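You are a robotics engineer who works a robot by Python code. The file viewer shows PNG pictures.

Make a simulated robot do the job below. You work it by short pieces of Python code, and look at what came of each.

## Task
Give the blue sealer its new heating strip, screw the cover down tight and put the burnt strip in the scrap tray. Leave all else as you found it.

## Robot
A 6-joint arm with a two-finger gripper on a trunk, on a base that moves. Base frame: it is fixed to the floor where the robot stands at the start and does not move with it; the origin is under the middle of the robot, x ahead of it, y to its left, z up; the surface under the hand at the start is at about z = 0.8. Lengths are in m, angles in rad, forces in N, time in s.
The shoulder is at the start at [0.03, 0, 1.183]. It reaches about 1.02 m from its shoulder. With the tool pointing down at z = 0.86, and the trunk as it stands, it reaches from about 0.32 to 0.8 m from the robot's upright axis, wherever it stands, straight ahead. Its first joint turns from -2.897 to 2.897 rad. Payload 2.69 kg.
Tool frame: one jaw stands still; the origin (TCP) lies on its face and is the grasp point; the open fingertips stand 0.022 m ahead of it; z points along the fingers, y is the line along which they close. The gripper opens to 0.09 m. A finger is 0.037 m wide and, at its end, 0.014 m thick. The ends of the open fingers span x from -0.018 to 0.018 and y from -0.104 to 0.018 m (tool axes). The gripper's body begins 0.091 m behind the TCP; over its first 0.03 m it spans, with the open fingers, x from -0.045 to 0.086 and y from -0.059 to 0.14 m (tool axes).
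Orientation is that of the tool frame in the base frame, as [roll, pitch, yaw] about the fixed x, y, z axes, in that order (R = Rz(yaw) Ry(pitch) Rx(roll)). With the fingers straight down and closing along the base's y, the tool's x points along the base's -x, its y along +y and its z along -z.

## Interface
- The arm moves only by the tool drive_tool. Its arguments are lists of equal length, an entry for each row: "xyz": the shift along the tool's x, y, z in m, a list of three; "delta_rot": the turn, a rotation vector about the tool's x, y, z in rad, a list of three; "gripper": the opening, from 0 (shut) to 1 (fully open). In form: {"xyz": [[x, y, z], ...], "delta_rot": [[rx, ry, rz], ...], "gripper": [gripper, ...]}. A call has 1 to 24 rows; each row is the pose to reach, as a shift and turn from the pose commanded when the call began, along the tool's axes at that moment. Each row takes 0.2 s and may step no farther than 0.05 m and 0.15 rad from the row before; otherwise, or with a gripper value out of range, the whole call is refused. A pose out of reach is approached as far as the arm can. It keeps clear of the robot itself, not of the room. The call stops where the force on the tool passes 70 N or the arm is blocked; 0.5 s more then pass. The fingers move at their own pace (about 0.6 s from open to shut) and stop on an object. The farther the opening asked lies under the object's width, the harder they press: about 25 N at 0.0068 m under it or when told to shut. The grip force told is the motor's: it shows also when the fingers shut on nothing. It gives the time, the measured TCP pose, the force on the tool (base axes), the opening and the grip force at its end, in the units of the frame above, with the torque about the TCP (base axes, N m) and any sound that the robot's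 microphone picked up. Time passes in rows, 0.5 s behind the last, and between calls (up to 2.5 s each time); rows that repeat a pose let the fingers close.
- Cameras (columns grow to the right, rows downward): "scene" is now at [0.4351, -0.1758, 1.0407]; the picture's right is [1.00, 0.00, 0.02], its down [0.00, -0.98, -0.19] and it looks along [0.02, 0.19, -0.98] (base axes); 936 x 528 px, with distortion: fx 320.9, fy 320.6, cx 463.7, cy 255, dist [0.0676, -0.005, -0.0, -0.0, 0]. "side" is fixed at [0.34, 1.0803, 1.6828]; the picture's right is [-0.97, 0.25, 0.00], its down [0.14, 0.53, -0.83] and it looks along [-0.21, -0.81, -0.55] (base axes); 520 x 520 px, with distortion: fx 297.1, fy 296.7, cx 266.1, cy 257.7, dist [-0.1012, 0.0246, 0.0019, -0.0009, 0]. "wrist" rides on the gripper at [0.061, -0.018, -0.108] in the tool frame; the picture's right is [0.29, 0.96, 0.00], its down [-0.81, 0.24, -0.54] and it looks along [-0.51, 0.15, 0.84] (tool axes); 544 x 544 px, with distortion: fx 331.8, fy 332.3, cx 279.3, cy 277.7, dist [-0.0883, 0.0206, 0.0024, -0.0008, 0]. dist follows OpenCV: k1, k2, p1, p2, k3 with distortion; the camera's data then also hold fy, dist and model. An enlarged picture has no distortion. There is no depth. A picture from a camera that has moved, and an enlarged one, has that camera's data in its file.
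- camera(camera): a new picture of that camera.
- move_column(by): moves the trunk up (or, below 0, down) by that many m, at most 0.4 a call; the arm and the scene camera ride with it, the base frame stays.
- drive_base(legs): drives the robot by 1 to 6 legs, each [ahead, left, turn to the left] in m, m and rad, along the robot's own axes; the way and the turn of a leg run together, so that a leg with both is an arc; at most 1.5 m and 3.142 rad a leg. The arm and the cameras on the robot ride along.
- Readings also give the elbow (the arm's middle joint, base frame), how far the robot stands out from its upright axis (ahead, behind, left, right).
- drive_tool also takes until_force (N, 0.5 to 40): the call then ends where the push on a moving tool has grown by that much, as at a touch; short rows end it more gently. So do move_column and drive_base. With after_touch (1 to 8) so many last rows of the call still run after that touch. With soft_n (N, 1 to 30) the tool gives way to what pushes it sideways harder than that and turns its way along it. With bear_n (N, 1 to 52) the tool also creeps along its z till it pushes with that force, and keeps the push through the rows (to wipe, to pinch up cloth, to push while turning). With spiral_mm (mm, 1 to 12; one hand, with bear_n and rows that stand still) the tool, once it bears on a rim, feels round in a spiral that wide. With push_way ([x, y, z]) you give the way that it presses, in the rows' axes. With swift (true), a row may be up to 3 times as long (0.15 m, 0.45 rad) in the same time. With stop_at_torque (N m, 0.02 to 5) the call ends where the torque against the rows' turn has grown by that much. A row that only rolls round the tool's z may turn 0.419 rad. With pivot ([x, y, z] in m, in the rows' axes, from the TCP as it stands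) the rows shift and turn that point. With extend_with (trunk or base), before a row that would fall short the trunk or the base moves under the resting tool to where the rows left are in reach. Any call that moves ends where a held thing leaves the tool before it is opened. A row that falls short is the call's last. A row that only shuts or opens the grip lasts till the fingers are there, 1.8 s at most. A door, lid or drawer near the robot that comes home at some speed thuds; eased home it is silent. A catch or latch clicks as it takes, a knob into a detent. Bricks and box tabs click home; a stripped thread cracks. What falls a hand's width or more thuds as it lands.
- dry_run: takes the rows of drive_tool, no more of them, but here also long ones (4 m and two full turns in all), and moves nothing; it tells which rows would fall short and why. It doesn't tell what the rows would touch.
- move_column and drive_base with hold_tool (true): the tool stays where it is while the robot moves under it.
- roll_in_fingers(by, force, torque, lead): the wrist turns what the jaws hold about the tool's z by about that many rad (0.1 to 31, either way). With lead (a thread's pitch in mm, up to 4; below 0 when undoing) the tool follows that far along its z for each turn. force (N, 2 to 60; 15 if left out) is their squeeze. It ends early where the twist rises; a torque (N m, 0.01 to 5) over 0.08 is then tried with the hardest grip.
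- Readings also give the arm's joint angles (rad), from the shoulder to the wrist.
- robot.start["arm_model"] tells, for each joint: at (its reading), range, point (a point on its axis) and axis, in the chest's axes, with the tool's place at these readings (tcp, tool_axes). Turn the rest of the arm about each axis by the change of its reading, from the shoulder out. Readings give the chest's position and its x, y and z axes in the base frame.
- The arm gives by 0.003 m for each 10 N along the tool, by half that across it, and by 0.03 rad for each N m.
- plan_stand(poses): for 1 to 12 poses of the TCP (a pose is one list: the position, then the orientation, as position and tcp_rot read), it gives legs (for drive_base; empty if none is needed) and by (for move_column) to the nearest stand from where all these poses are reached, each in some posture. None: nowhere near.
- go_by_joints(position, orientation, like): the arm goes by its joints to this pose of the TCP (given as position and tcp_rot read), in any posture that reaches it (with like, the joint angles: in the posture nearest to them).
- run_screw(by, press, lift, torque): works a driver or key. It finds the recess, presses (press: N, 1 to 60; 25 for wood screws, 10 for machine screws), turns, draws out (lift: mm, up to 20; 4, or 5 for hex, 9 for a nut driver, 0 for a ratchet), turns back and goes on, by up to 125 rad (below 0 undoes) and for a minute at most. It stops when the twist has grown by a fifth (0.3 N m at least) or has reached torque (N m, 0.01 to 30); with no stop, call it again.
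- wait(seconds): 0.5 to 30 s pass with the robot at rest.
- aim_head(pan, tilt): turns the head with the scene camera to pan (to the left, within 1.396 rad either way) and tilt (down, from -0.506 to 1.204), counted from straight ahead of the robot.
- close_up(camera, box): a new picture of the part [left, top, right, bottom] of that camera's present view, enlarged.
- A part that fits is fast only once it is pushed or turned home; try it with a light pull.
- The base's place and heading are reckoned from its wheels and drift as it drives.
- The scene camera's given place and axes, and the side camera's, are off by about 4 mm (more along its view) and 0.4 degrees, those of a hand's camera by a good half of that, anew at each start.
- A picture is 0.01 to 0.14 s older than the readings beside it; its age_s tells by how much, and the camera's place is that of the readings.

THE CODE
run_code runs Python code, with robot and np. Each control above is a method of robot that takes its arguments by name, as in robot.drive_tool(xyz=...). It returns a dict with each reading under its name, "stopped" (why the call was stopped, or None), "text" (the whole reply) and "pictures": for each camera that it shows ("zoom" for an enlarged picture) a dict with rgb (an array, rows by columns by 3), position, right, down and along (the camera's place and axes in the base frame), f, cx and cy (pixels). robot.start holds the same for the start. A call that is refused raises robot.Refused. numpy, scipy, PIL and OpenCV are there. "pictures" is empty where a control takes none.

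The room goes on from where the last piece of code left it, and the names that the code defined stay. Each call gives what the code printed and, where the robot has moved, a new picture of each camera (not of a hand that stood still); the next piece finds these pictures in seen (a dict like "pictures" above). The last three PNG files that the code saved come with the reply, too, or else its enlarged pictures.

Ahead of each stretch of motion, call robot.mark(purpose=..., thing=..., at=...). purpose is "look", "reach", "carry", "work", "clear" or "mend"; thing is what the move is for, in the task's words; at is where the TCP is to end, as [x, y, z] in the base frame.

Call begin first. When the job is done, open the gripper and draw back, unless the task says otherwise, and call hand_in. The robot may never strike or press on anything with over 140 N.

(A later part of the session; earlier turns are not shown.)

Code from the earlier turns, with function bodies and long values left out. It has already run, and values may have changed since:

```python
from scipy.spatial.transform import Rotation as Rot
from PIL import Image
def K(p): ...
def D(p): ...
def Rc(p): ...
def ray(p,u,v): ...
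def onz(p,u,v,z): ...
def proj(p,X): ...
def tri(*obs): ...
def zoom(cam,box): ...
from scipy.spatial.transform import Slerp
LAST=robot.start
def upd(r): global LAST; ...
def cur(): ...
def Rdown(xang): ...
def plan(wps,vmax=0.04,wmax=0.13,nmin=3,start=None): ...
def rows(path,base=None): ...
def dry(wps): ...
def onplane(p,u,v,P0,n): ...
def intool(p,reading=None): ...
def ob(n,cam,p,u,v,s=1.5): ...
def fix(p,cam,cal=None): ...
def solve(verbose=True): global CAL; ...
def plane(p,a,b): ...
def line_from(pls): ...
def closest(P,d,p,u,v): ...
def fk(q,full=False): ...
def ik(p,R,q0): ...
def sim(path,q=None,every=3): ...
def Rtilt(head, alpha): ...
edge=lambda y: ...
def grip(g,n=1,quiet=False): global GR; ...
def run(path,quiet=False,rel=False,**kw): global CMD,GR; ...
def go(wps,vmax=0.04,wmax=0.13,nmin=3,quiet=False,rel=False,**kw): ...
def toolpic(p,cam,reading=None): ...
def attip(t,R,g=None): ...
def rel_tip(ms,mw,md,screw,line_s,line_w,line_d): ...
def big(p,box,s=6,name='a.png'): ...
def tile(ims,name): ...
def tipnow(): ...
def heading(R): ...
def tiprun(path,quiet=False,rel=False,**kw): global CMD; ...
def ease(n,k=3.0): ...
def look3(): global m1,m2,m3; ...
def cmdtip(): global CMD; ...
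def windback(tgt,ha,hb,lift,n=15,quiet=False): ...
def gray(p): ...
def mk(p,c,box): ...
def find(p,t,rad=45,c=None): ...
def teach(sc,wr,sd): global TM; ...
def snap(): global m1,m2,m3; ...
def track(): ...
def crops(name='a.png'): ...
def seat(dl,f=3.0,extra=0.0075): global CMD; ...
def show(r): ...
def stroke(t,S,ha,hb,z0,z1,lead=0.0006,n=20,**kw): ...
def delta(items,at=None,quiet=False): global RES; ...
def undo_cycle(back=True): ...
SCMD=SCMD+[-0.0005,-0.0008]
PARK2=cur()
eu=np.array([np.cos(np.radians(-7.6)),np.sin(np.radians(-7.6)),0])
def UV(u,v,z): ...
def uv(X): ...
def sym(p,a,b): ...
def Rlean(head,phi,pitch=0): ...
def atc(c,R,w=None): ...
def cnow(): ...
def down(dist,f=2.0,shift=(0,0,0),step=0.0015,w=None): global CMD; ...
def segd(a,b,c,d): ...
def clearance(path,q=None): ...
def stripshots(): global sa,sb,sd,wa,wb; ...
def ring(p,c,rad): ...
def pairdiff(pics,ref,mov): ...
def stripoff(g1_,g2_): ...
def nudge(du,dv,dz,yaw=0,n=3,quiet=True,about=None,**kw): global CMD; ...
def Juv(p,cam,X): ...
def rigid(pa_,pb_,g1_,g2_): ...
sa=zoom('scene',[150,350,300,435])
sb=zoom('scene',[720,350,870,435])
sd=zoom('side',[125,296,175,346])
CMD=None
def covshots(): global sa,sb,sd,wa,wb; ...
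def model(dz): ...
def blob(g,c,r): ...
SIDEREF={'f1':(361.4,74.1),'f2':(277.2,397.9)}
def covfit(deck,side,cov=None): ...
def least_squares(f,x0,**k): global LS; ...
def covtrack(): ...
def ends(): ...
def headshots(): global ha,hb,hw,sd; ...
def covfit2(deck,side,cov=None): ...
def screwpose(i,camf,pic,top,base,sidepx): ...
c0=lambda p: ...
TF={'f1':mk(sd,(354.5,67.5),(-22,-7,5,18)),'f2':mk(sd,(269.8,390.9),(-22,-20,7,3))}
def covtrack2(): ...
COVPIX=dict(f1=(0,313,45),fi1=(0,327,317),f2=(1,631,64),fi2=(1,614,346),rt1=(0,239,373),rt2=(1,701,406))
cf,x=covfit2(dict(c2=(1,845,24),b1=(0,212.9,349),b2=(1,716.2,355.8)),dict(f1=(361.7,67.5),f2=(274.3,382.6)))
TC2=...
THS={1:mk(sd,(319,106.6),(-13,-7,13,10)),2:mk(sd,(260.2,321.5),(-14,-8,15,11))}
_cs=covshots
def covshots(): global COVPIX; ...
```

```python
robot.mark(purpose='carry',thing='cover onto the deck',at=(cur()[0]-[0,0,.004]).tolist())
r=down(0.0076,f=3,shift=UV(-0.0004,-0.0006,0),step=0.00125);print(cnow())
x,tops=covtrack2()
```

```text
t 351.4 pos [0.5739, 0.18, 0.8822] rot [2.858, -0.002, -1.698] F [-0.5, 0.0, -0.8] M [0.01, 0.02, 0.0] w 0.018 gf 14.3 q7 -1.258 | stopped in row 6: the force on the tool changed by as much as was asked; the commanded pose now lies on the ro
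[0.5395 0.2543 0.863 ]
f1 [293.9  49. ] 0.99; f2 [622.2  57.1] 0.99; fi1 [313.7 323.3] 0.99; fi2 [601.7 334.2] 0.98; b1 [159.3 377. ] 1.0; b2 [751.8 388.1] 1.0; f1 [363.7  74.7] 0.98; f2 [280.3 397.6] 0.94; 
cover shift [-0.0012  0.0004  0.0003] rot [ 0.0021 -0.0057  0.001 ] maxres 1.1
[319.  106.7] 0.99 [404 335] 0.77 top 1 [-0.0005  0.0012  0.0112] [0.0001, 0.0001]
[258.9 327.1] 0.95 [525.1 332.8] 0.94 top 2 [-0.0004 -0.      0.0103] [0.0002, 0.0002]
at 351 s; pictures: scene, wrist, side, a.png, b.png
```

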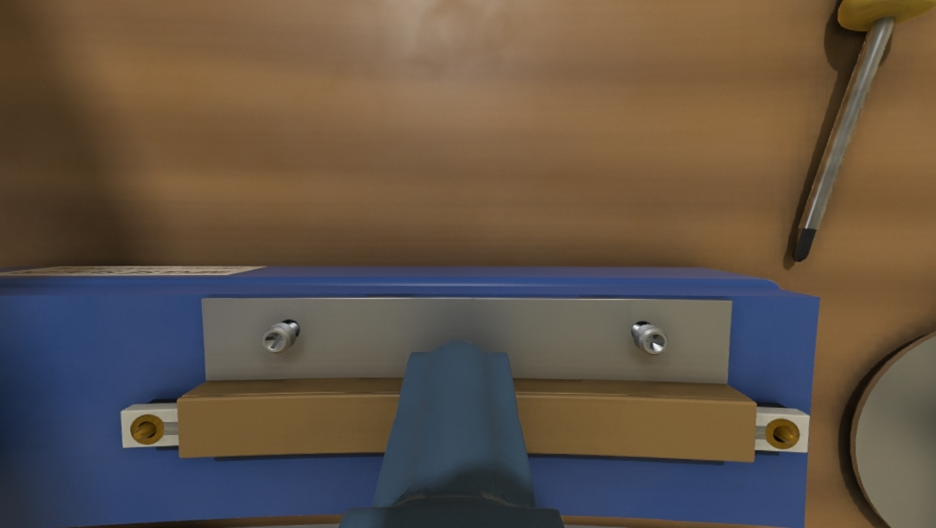

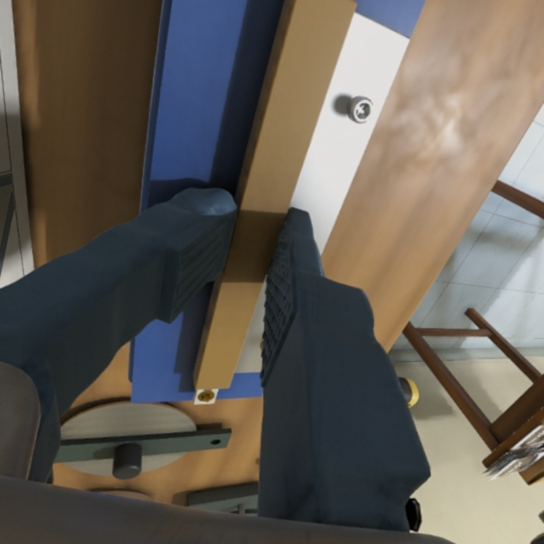

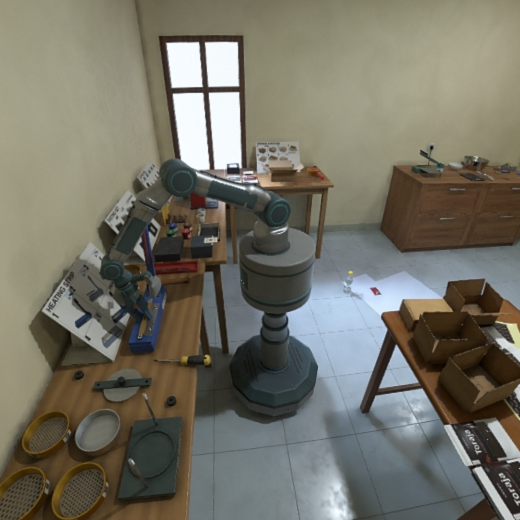

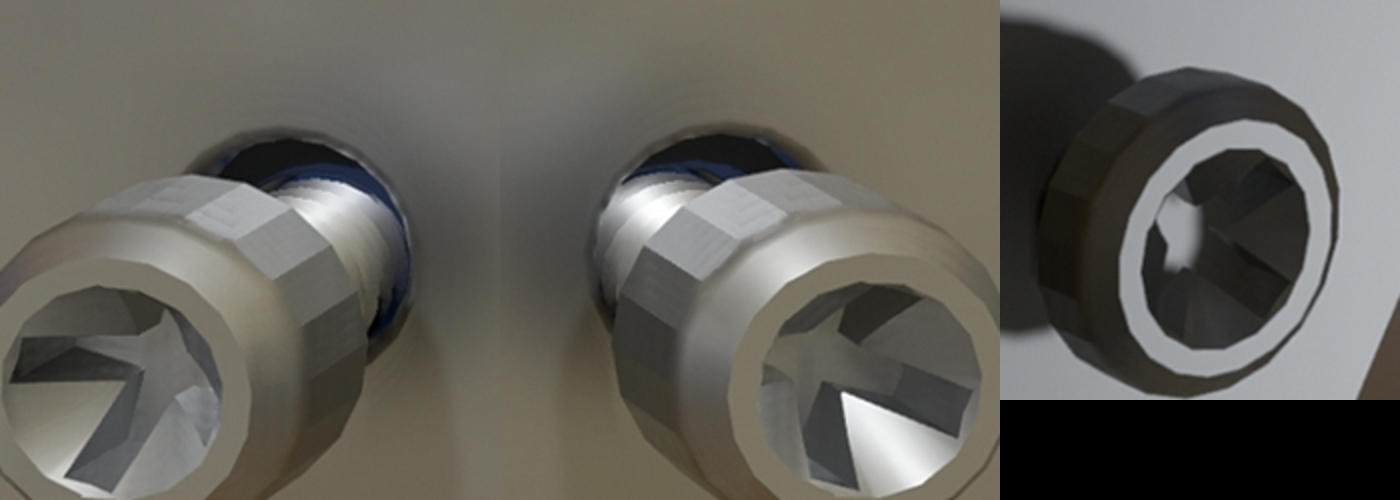

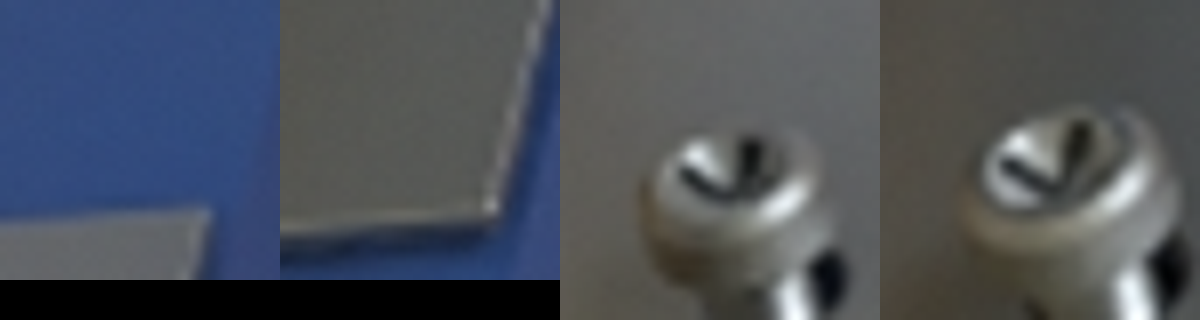

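```python
r=nudge(0.0013,-0.0002,-0.0003,n=2)
sd=zoom('side',[125,296,175,346]);print([find(sd,T_,18) for T_ in TF.values()],SIDEREF)
robot.mark(purpose='clear',thing='cover',at=(cur()[0]+[0,0,.024]).tolist())
p0,R0=CMD
r=run([(p0+[0,0,.0005],R0,0.0175/.09),(p0-eu*.0005+[0,0,.002],R0,0.021/.09),(p0-eu*.0015+[0,0,.004],R0,0.024/.09),(p0-eu*.0015+[0,0,.008],R0,0.025/.09),(p0-eu*.0015+[0,0,.015],R0,0.026/.09),(p0-eu*.0015+[0,0,.026],R0,0.026/.09)])
sd=zoom('side',[125,296,175,346]);print([find(sd,T_,18) for T_ in TF.values()],[find(sd,THS[i],15) for i in(1,2)])
Image.fromarray(sd['rgb']).save('a.png')
```

```text
C [0.5411 0.254  0.862 ] rot [2.858, -0.004, -1.698] F [-0.3, -0.3, 1.9]
[(array([361.3716,  74.8254]), 0.98), (array([277.2151, 398.6266]), 0.96)] {'f1': (361.4, 74.1), 'f2': (277.2, 397.9)}
t 353.5 pos [0.575, 0.1782, 0.9068] rot [2.858, -0.004, -1.697] F [-0.4, 0.5, -0.8] M [-0.02, -0.03, -0.01] w 0.0249 gf 0.1 q7 -1.251 | 
[(array([357.8208,  75.4381]), 0.98), (array([273.798 , 398.4894]), 0.98)] [(array([318.9754, 106.6423]), 0.99), (array([258.8054, 327.0457]), 0.94)]
at 354 s; pictures: scene, wrist, side, a.png
```

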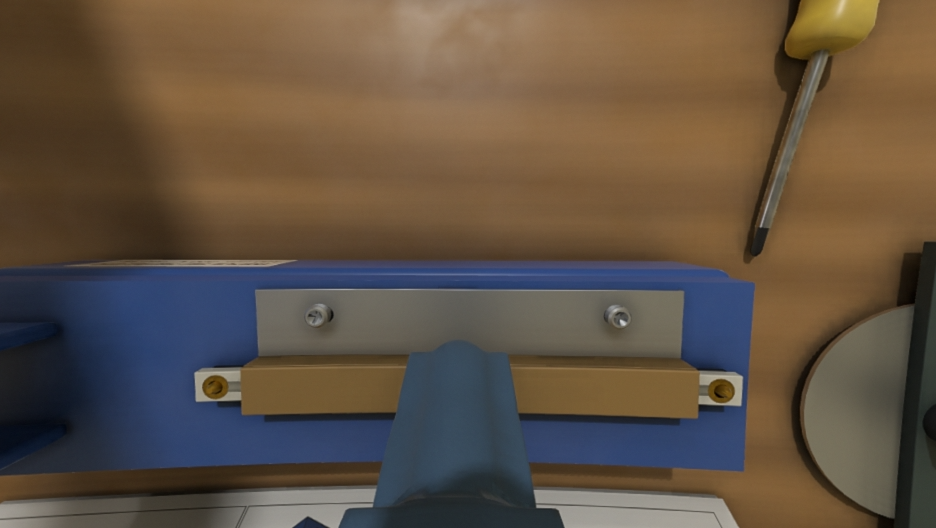

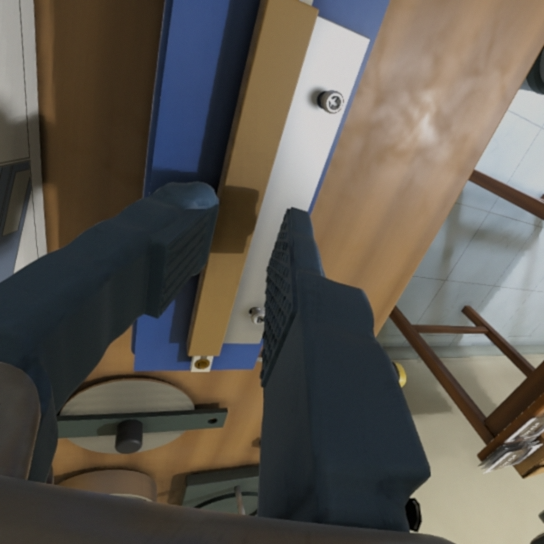

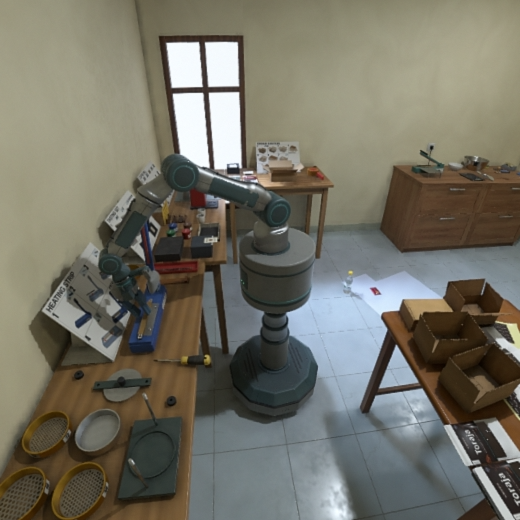

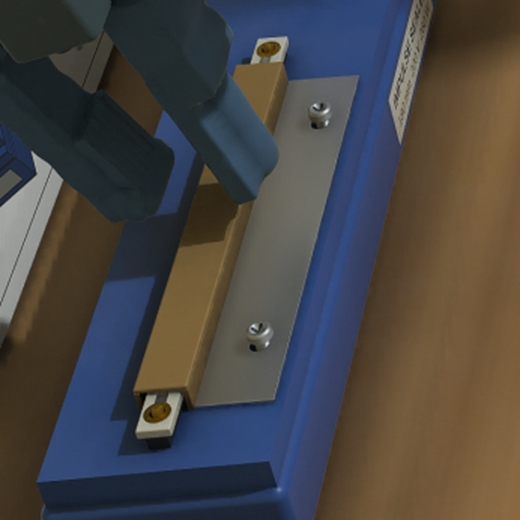

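```python
sa=zoom('scene',[170,280,410,415]);sb=zoom('scene',[530,280,770,415])
ha=zoom('scene',[243,273,393,358]);hb=zoom('scene',[543,275,693,360])
tile([Image.fromarray(sa['rgb']).crop((80,0,700,526)),Image.fromarray(sb['rgb']).crop((260,0,880,526))],'a.png')
tile([big(ha,(360,160,570,370),2),big(hb,(360,160,570,370),2)],'b.png')
```

```text
at 354 s; pictures: a.png, b.png
```

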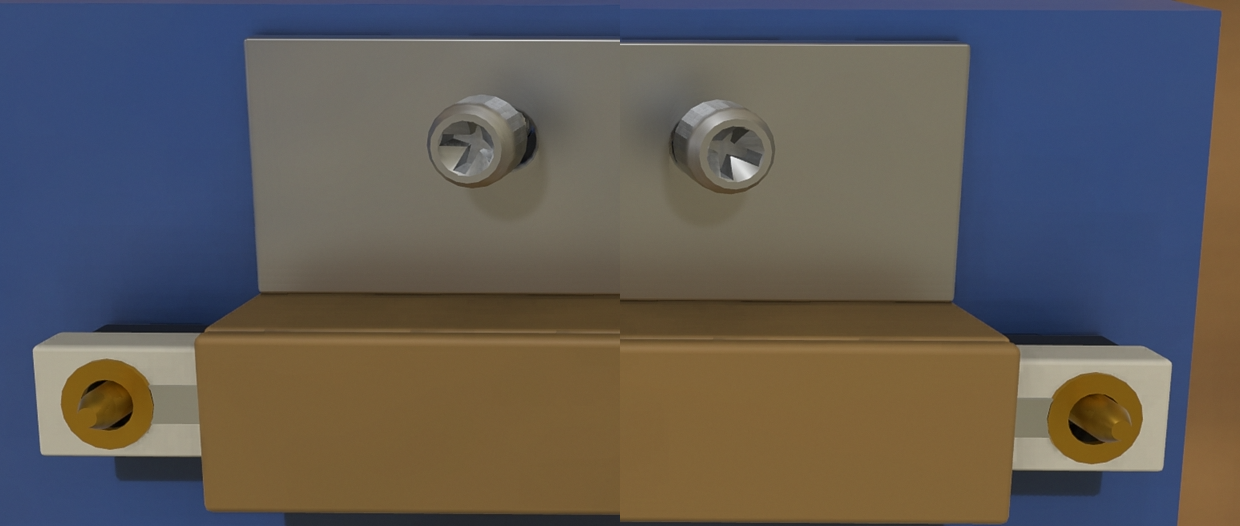

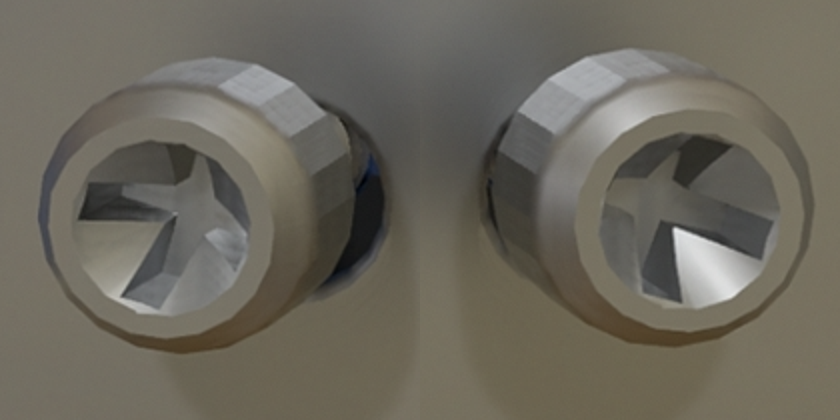

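```python
CMD=None
pP,RP=PARK2;RP=Rtilt(np.degrees(np.arctan2(RP[1,2],RP[0,2])),3.6);pP=np.r_[pP[:2],0.8168]
sl=Slerp([0,1],Rot.from_matrix([RP,cur()[1]]))
pre=pP+RP[:,1]*0.006-RP[:,2]*0.02
w=[(UV(0.52,0.27,0.95),sl(.88).as_matrix(),0.36),([0.43,0.34,0.935],sl(.4).as_matrix(),0.48),(pre+[0,0,.055]-RP[:,2]*0.012,sl(.03).as_matrix(),0.54),(pre+[0,0,.012]-RP[:,2]*0.012,RP,0.54),(pre,RP,0.54)]
pa=plan(w);q=sim(pa,every=6)
robot.mark(purpose='reach',thing='screwdriver',at=pP.tolist())
r=run(pa);p0,R0=cur();print(RP.T@(p0-pP),Rot.from_matrix(RP.T@R0).as_rotvec())
h1=zoom('scene',[330,215,600,375]);h3=zoom('side',[145,315,245,405])
```

```text
0 [0.57  0.183 0.92 ] [-0.3   0.91  0.    1.5   0.08  0.98 -1.23] wrist [0.628 0.186 1.151] elbow [0.36 0.1  1.4 ]
6 [0.488 0.277 0.945] [-0.75  0.77  0.    1.79 -0.68  0.84 -0.61] wrist [0.433 0.379 1.153] elbow [0.26 0.22 1.45]
12 [0.397 0.358 0.925] [-1.18  0.96  0.    1.86 -1.21  1.16 -0.15] wrist [0.224 0.475 1.038] elbow [0.17 0.33 1.38]
18 [0.348 0.379 0.827] [-1.37  1.39  0.    1.75 -1.5   1.51 -0.  ] wrist [0.118 0.441 0.842] elbow [0.11 0.4  1.22]
19 [0.358 0.376 0.818] [-1.35  1.41  0.    1.73 -1.53  1.51  0.  ] wrist [0.128 0.438 0.833] elbow [0.12 0.4  1.21]
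max joint step 0.136
t 357.9 pos [0.3595, 0.3771, 0.8211] rot [-3.05, -1.512, -0.362] F [0.3, -0.7, 0.4] M [0.01, 0.0, 0.02] w 0.0478 gf 0.0 q7 0.003 | 
[ 0.0031  0.0043 -0.0189] [-0.0058  0.0043  0.0057]
at 358 s; pictures: scene, wrist, side, 457_zoom.png, 458_zoom.png
```

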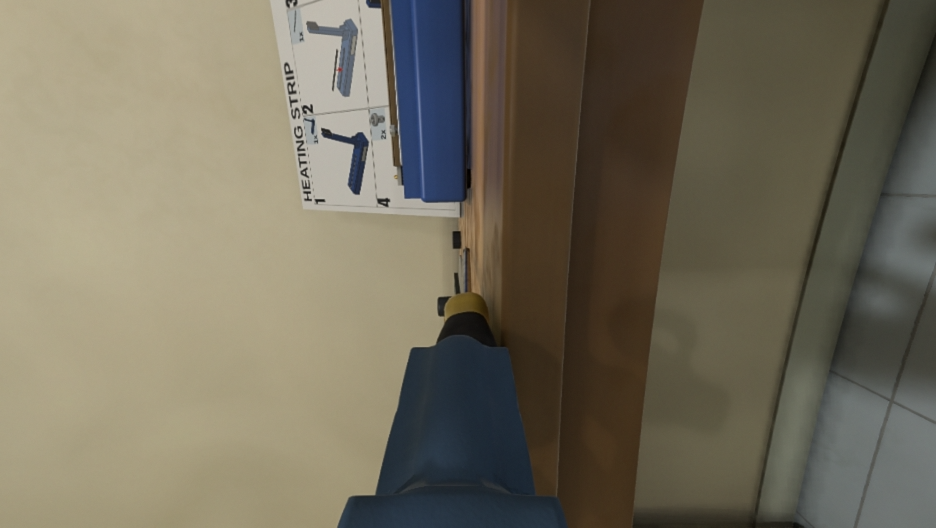

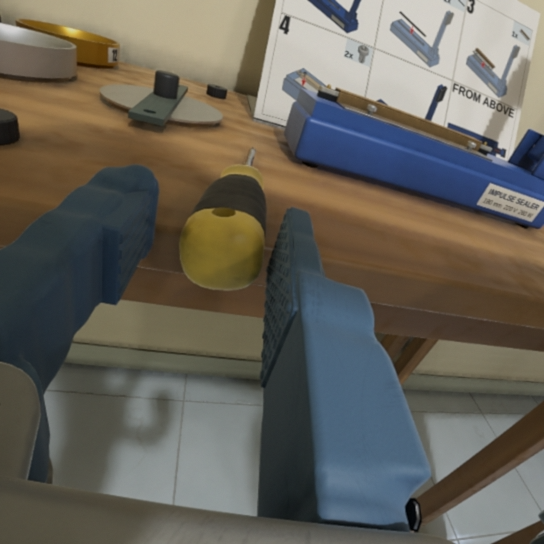

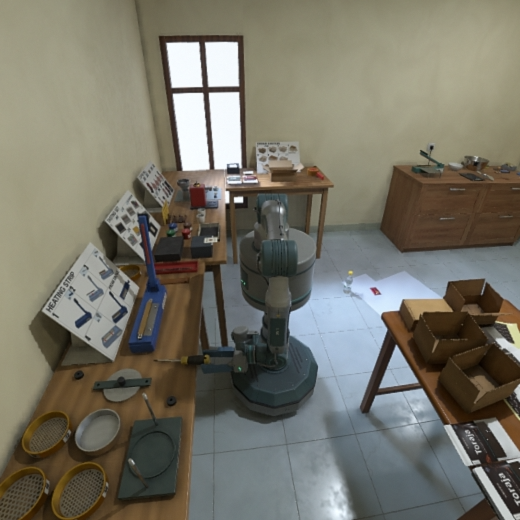

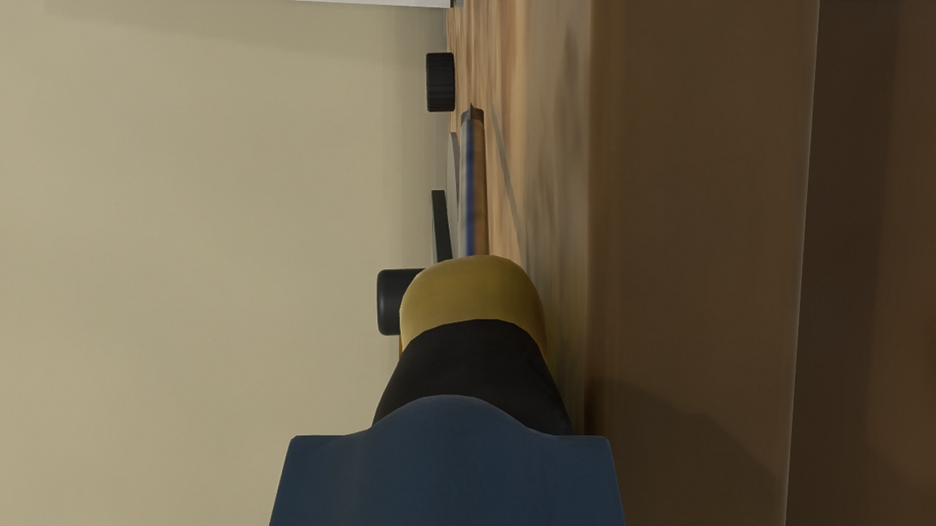

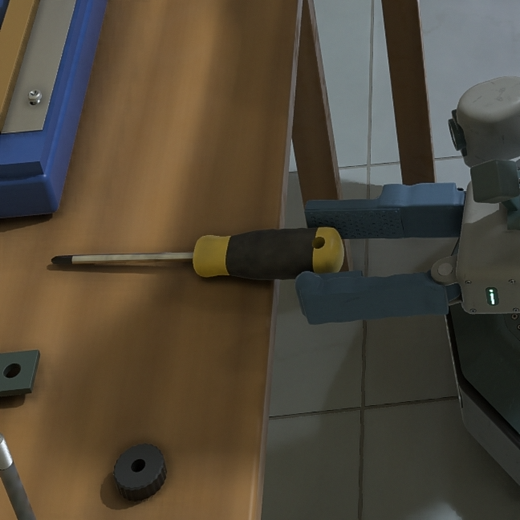

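```python
p0,R0=cur();Rn=R0@Rot.from_rotvec([0.003,-0.003,-0.003]).as_matrix()
r=go([(p0+R0@[-0.0022,-0.0008,0.014],Rn,0.5),(p0+R0@[-0.0028,-0.0035,0.019],Rn,0.46)],vmax=0.006,rel=True)
r=grip(0.0);print(RP.T@(cur()[0]-pP))
r=upd(robot.aim_head(pan=0.0,tilt=0.25))
k2=zoom('scene',[330,280,600,440])
```

```text
t 359.1 pos [0.3766, 0.3744, 0.8148] rot [-3.101, -1.508, -0.307] F [-0.1, -0.1, 0.5] M [-0.04, 0.02, -0.01] w 0.0427 gf 0.2 q7 -0.005 | 
t 360.1 pos [0.3766, 0.3743, 0.8144] rot [3.14, -1.508, -0.263] F [0.5, -0.2, -0.1] M [-0.01, -0.05, 0.03] w 0.0323 gf 24.9 q7 -0.007 | 
  > mean force: [0.15, 0.2, 0.16]
[-0.0025  0.0025 -0.0012]
at 361 s; pictures: scene, wrist, side, 463_zoom.png
```

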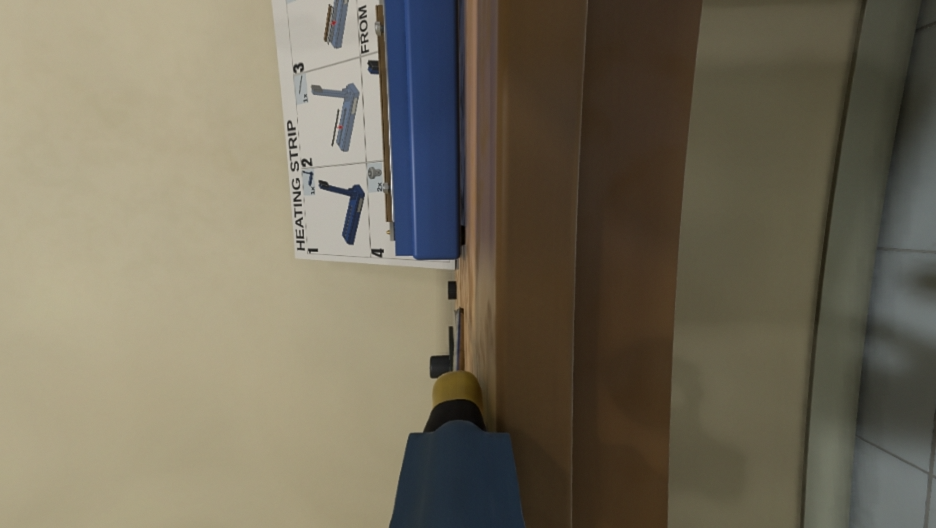

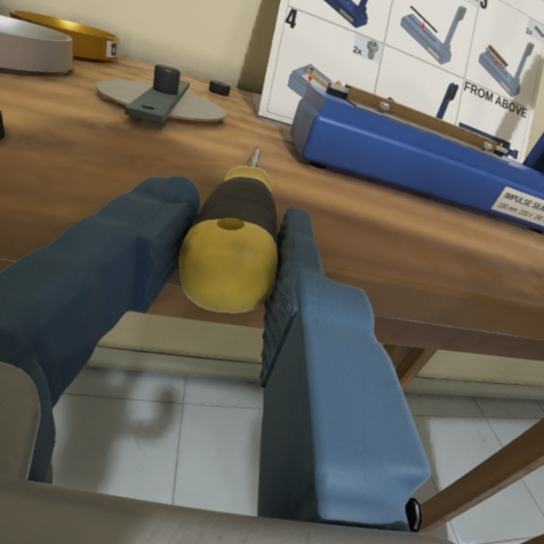

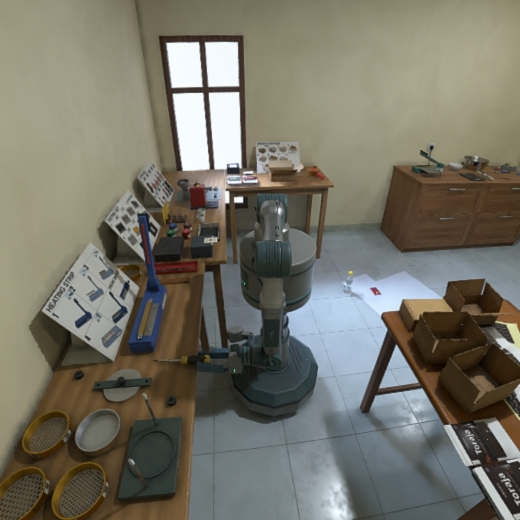

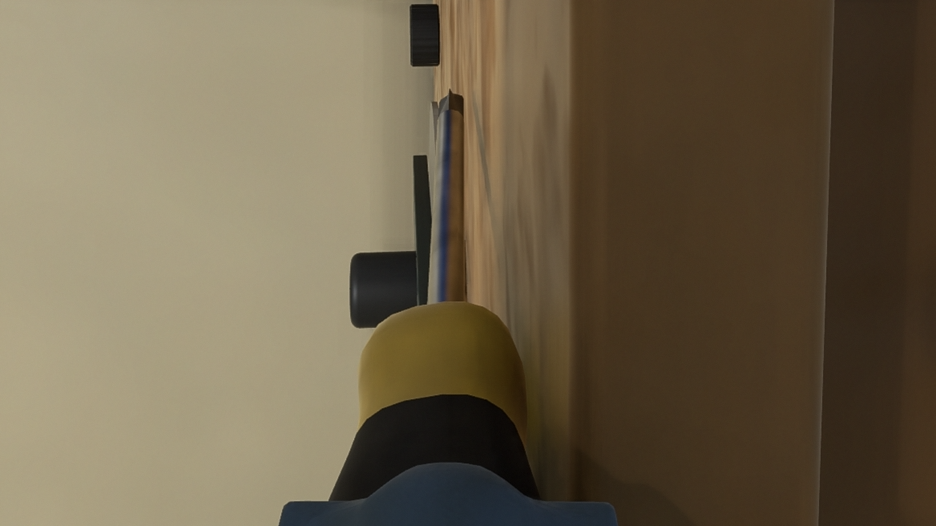

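```python
TIP=np.array([0.002,-0.0172,0.1795]);CMD=None;HB=-30.
p0,R0=cur();Rv=Rdown(HB);sl=Slerp([0,1],Rot.from_matrix([R0,Rv]));t0=tipnow();S2=np.array([0.5626,0.2431,0.879])
w=[attip(t0+[-0.003,0,.04],R0),attip(t0+[-0.02,-0.02,.10],sl(.2).as_matrix()),attip([0.54,0.285,0.915],sl(.5).as_matrix()),attip([0.555,0.255,0.912],sl(.8).as_matrix()),attip(S2+[0,0,.022],Rv),attip(S2,Rv)]
pa=plan(w);q=sim(pa,every=6)
robot.mark(purpose='carry',thing='screwdriver to the first cover screw',at=w[-1][0].tolist())
r=run(pa);print(tipnow());snap();crops()
```

```text
0 [0.375 0.374 0.833] [-1.31  1.37  0.    1.76 -1.57  1.5  -0.  ] wrist [0.146 0.436 0.849] elbow [0.13 0.4  1.22]
6 [0.394 0.328 1.023] [-1.12  0.56  0.    2.2  -1.4   0.91 -0.42] wrist [0.217 0.388 1.17 ] elbow [0.14 0.23 1.5 ]
12 [0.525 0.244 1.082] [-0.51  0.45  0.    1.82 -0.19  0.76 -2.01] wrist [0.487 0.259 1.316] elbow [0.22 0.11 1.53]
15 [0.552 0.229 1.058] [-0.4   0.57  0.    1.68  0.01  0.89 -2.22] wrist [0.552 0.229 1.297] elbow [0.26 0.11 1.5 ]
max joint step 0.331
t 364.8 pos [0.5511, 0.2316, 1.0606] rot [-3.141, -0.005, -0.524] F [-0.2, 0.1, -1.4] M [-0.03, 0.0, 0.01] w 0.0323 gf 24.7 q7 -2.192 | 
[0.5623 0.2451 0.8811]
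side crop origin 227 294
at 365 s; pictures: scene, wrist, side, a.png
```

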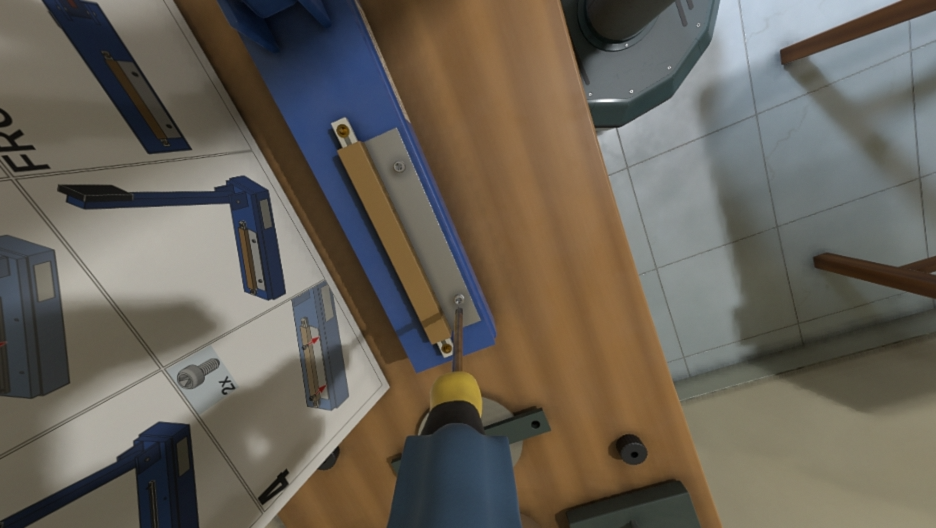

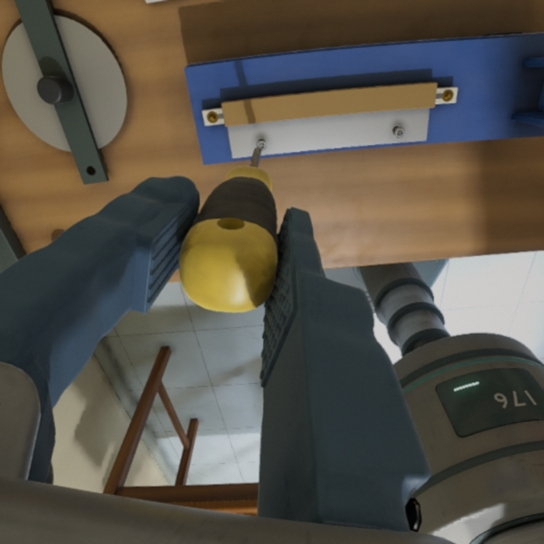

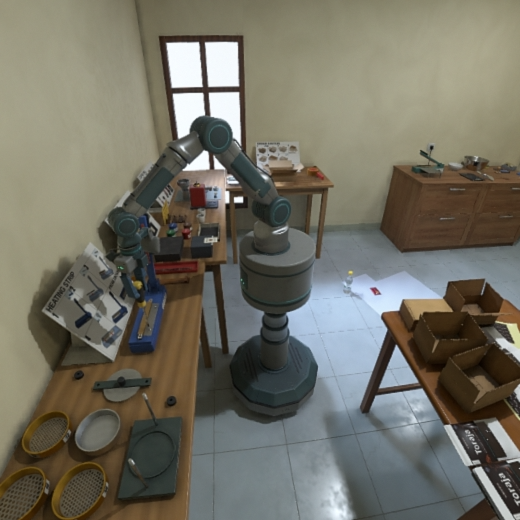

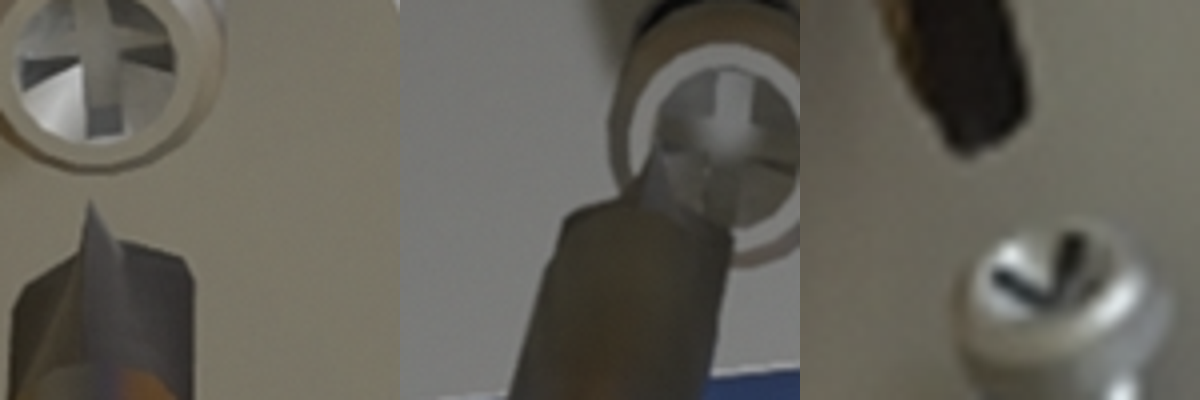

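```python
teach([(429.3,220),(429.5,264)],[(312,282),(292.3,291.8)],[(259.1,328),(248.3,312.3)])
dl,sc,out=track();print(cmdtip())
robot.mark(purpose='work',thing='screw in the first cover screw',at=(cur()[0]+dl).tolist())
t0=cmdtip();d_=np.r_[dl[:2],dl[2]+0.005]
r=tiprun([(t0+d_*s,CMD[1]) for s in(.5,1)]);snap()
dl,sc,out=track();crops()
```

```text
[[429.3, 220.0], [429.5, 264.0], [312.0, 282.0], [292.3, 291.8], [259.1, 328.0], [248.3, 312.3]] [1.0, 1.0, 1.0, 1.0, 1.0, 1.0]
delta [-0.001  -0.002  -0.0098] res px [ 0.3 -1.4 -1.5 -0.  -1.7 -1.6]
[0.5626 0.2431 0.879 ]
t 365.6 pos [0.5514, 0.2295, 1.0558] rot [-3.14, 0.001, -0.522] F [-0.1, -0.8, -0.3] M [0.0, 0.02, 0.01] w 0.0323 gf 24.8 q7 -2.206 | 
tip [0.5617 0.2437 0.8763] heading -29.9
[[433.4, 252.1], [429.5, 264.6], [291.1, 286.3], [291.1, 295.4], [259.1, 328.0], [253.5, 316.1]] [0.96, 0.91, 0.97, 0.96, 1.0, 0.99]
delta [-0.      0.0005 -0.0057] res px [-1.6 -1.6 -1.8  2.  -2.3 -0. ]
side crop origin 232 300
at 366 s; pictures: scene, wrist, side, a.png
```

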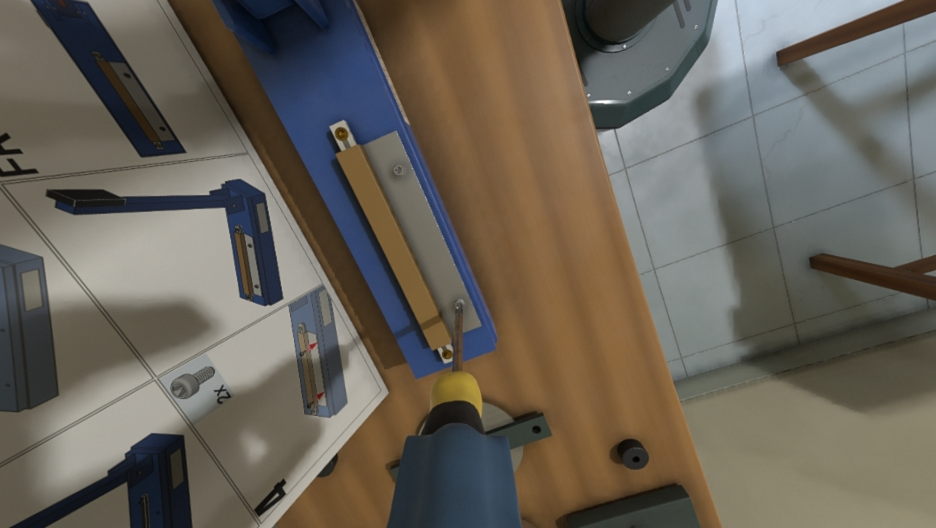

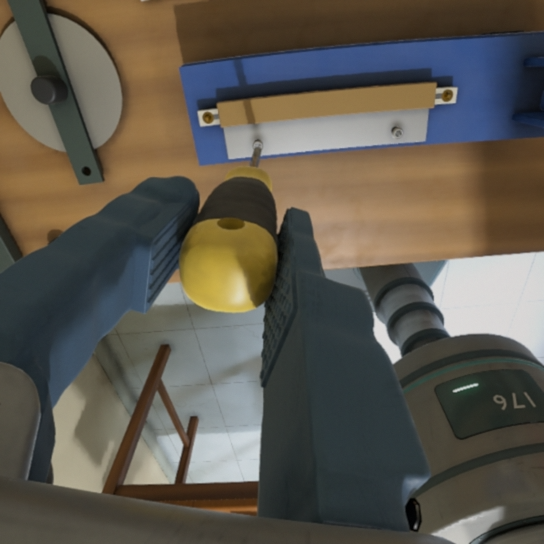

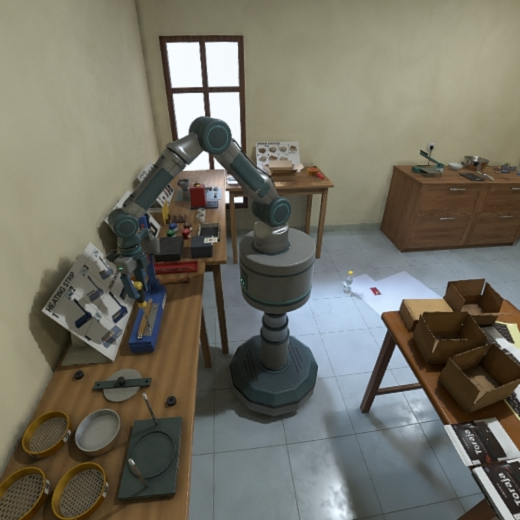

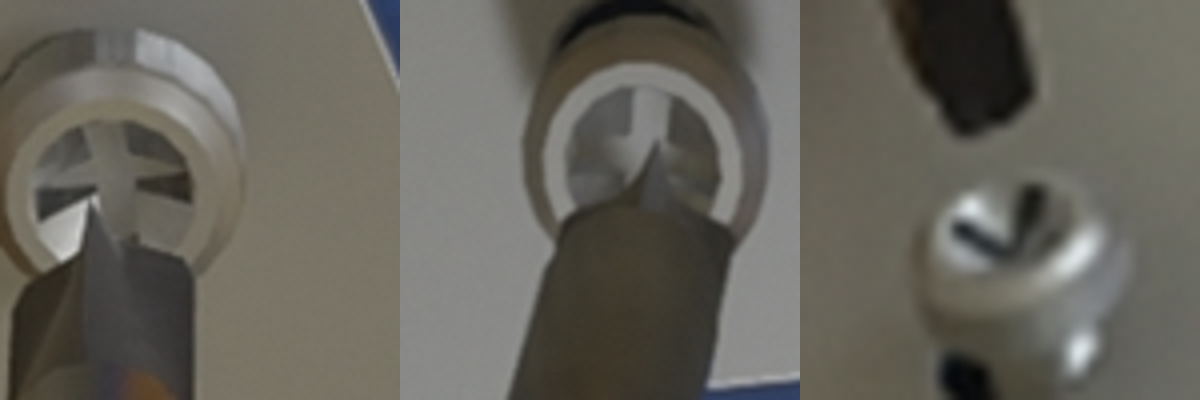

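```python
teach([(433.6,252),(429.5,264)],[(291,286.3),(292.3,291.8)],[(259.1,328),(253.5,316.1)])
def tighten_cycle(first=False,back=True,pre=0.0016):
    global SCMD,CMD
    dl,sc,out=track()
    if sc<0.7 or np.linalg.norm(dl[:2])>0.005 or RES>5.5: print('check by eye');return False
    r=seat(dl)
    if not r['stopped']: print('no touch');show(r);return False
    t=cmdtip().copy()
    if first: SCMD=t[:2]+[0.0003,0.0003]
    r=stroke(t,SCMD,HB,HB-270,t[2]-pre,t[2]-pre-0.0006,stop_at_torque=0.25)
    if r['stopped']: CMD=None;return False
    if back: windback(SCMD,HB-270,HB,0.0125,quiet=True);snap()
    return True
ok=tighten_cycle(first=True)
if ok: track()
else: snap()
crops()
```

```text
[[433.6, 252.0], [429.5, 264.0], [291.0, 286.3], [292.3, 291.8], [259.1, 328.0], [253.5, 316.1]] [1.0, 1.0, 1.0, 1.0, 1.0, 1.0]
delta [-0.0002  0.0007 -0.0053] res px [-0.1 -1.1 -1.   0.5 -2.  -0.6]
t 367.2 pos [0.5496, 0.2295, 1.0484] rot [3.141, 0.001, -0.522] F [0.5, 0.3, -1.5] M [-0.03, -0.01, 0.0] w 0.0323 gf 24.7 q7 -2.206 | stopped in row 6: the force on the tool changed by as much as was asked; the commanded pose now lies on the ro
tip [0.5597 0.2434 0.8689] heading -29.9
t 371.9 pos [0.574, 0.2331, 1.0467] rot [3.134, -0.002, 1.049] F [0.5, 1.6, 0.4] M [0.16, -0.11, 0.01] w 0.0323 gf 24.4 q7 2.503 | 
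tip [0.5614 0.243  0.8671] heading 60.1
[[437.5, 243.6], [430.3, 264.3], [287.0, 282.2], [292.0, 291.9], [259.1, 328.0], [251.4, 305.8]] [0.95, 0.87, 0.98, 0.96, 1.0, 0.99]
delta [-0.0003  0.0014 -0.0096] res px [ 0.4 -1.  -1.  -0.1 -1.5 -1.1]
side crop origin 229 288
at 376 s; pictures: scene, wrist, side, a.png
```

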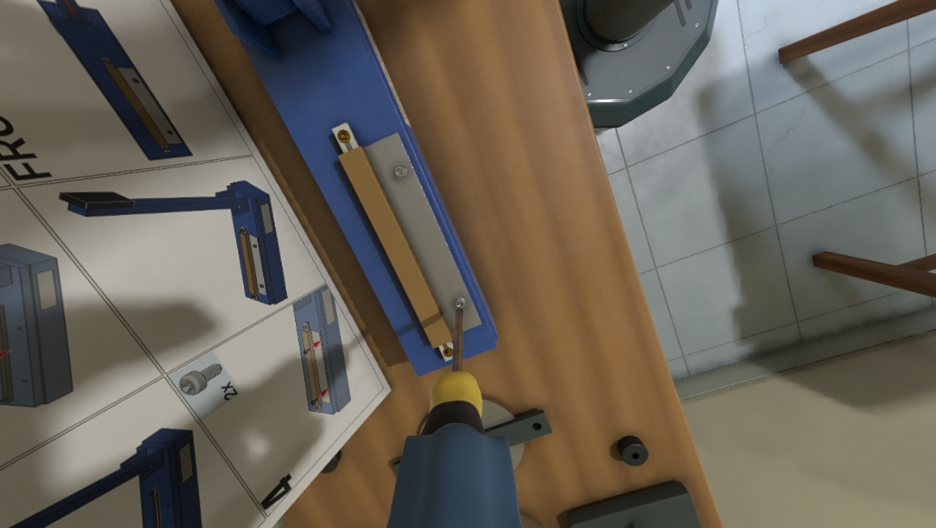

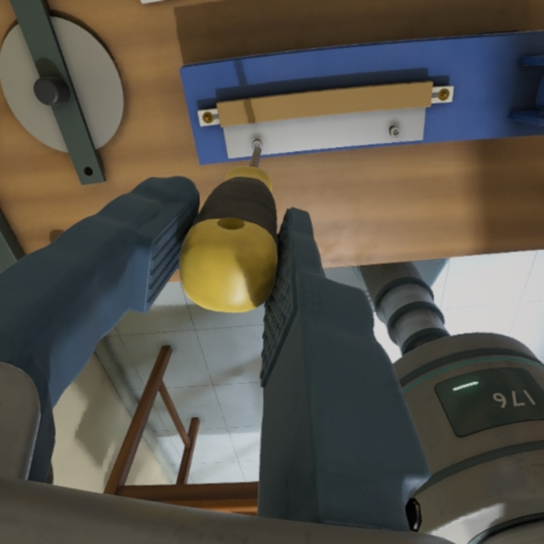

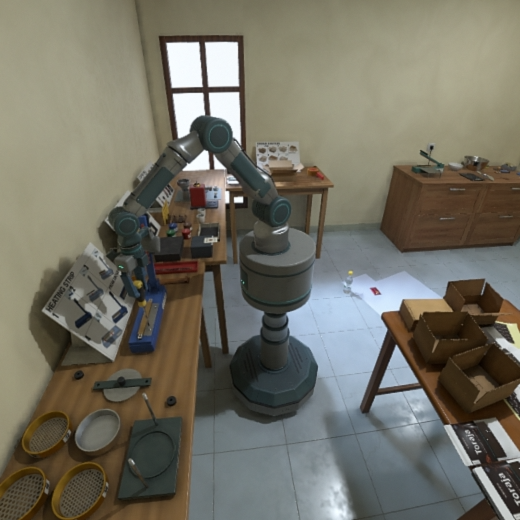

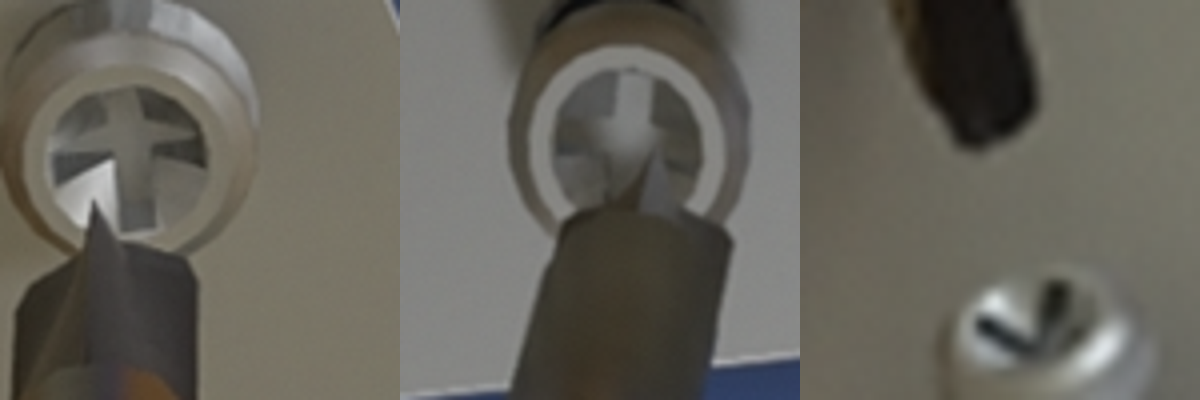

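```python
def tighten_cycle(first=False,back=True,pre=0.0016,turn=270):
    global SCMD,CMD
    dl,sc,out=track()
    if sc<0.7 or np.linalg.norm(dl[:2])>0.005 or RES>5.5: print('check by eye');return False
    ztop=cmdtip()[2]+dl[2];Sx=cmdtip()[:2]+dl[:2]
    r=seat(dl,f=4)
    if not r['stopped']: print('no touch');show(r);return False
    t=cmdtip().copy();zc=max(min(t[2]-pre,ztop-0.0056),t[2]-0.0045);print('ztop',round(ztop,4),'zc',round(zc,4),'S seen',Sx,'SCMD',SCMD)
    if first: SCMD=t[:2]+[0.0003,0.0003]
    r=stroke(t,SCMD,HB,HB-turn,zc,zc-0.0006,stop_at_torque=0.25)
    if r['stopped']: CMD=None;return False
    if back: windback(SCMD,HB-turn,HB,0.0115,quiet=True);snap()
    return True
SCMD=SCMD+[0.0003,0.0008]
ok=tighten_cycle()
if ok: track()
else: snap()
crops()
```

```text
[[437.5, 243.6], [430.3, 264.3], [287.0, 282.2], [292.0, 291.9], [259.1, 328.0], [251.4, 305.8]] [0.95, 0.87, 0.98, 0.96, 1.0, 0.99]
delta [-0.0003  0.0014 -0.0096] res px [ 0.4 -1.  -1.  -0.1 -1.5 -1.1]
t 378.1 pos [0.5522, 0.2292, 1.0465] rot [-3.14, 0.001, -0.526] F [0.1, -0.2, -1.4] M [-0.01, -0.02, -0.01] w 0.0323 gf 24.2 q7 -2.203 | stopped in row 7: the force on the tool changed by as much as was asked; the commanded pose now lies on the ro
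tip [0.5626 0.2434 0.867 ] heading -30.1
ztop 0.8696 zc 0.864 S seen [0.5614 0.2434] SCMD [0.5619 0.2428]
t 382.8 pos [0.5756, 0.2312, 1.0453] rot [-3.141, -0.012, 1.044] F [0.1, 0.6, 6.0] M [0.19, 0.03, -0.03] w 0.0323 gf 24.9 q7 2.489 | 
tip [0.5627 0.2435 0.8658] heading 59.8
[[436.3, 248.5], [438.5, 265.5], [293.6, 289.4], [288.7, 301.0], [259.5, 329.2], [254.9, 318.0]] [0.96, 0.95, 0.97, 0.97, 0.97, 0.99]
delta [ 0.0003 -0.0003 -0.0058] res px [-0.4 -1.4 -1.4  0.8 -2.1 -0.7]
side crop origin 229 302
at 387 s; pictures: scene, wrist, side, a.png
```

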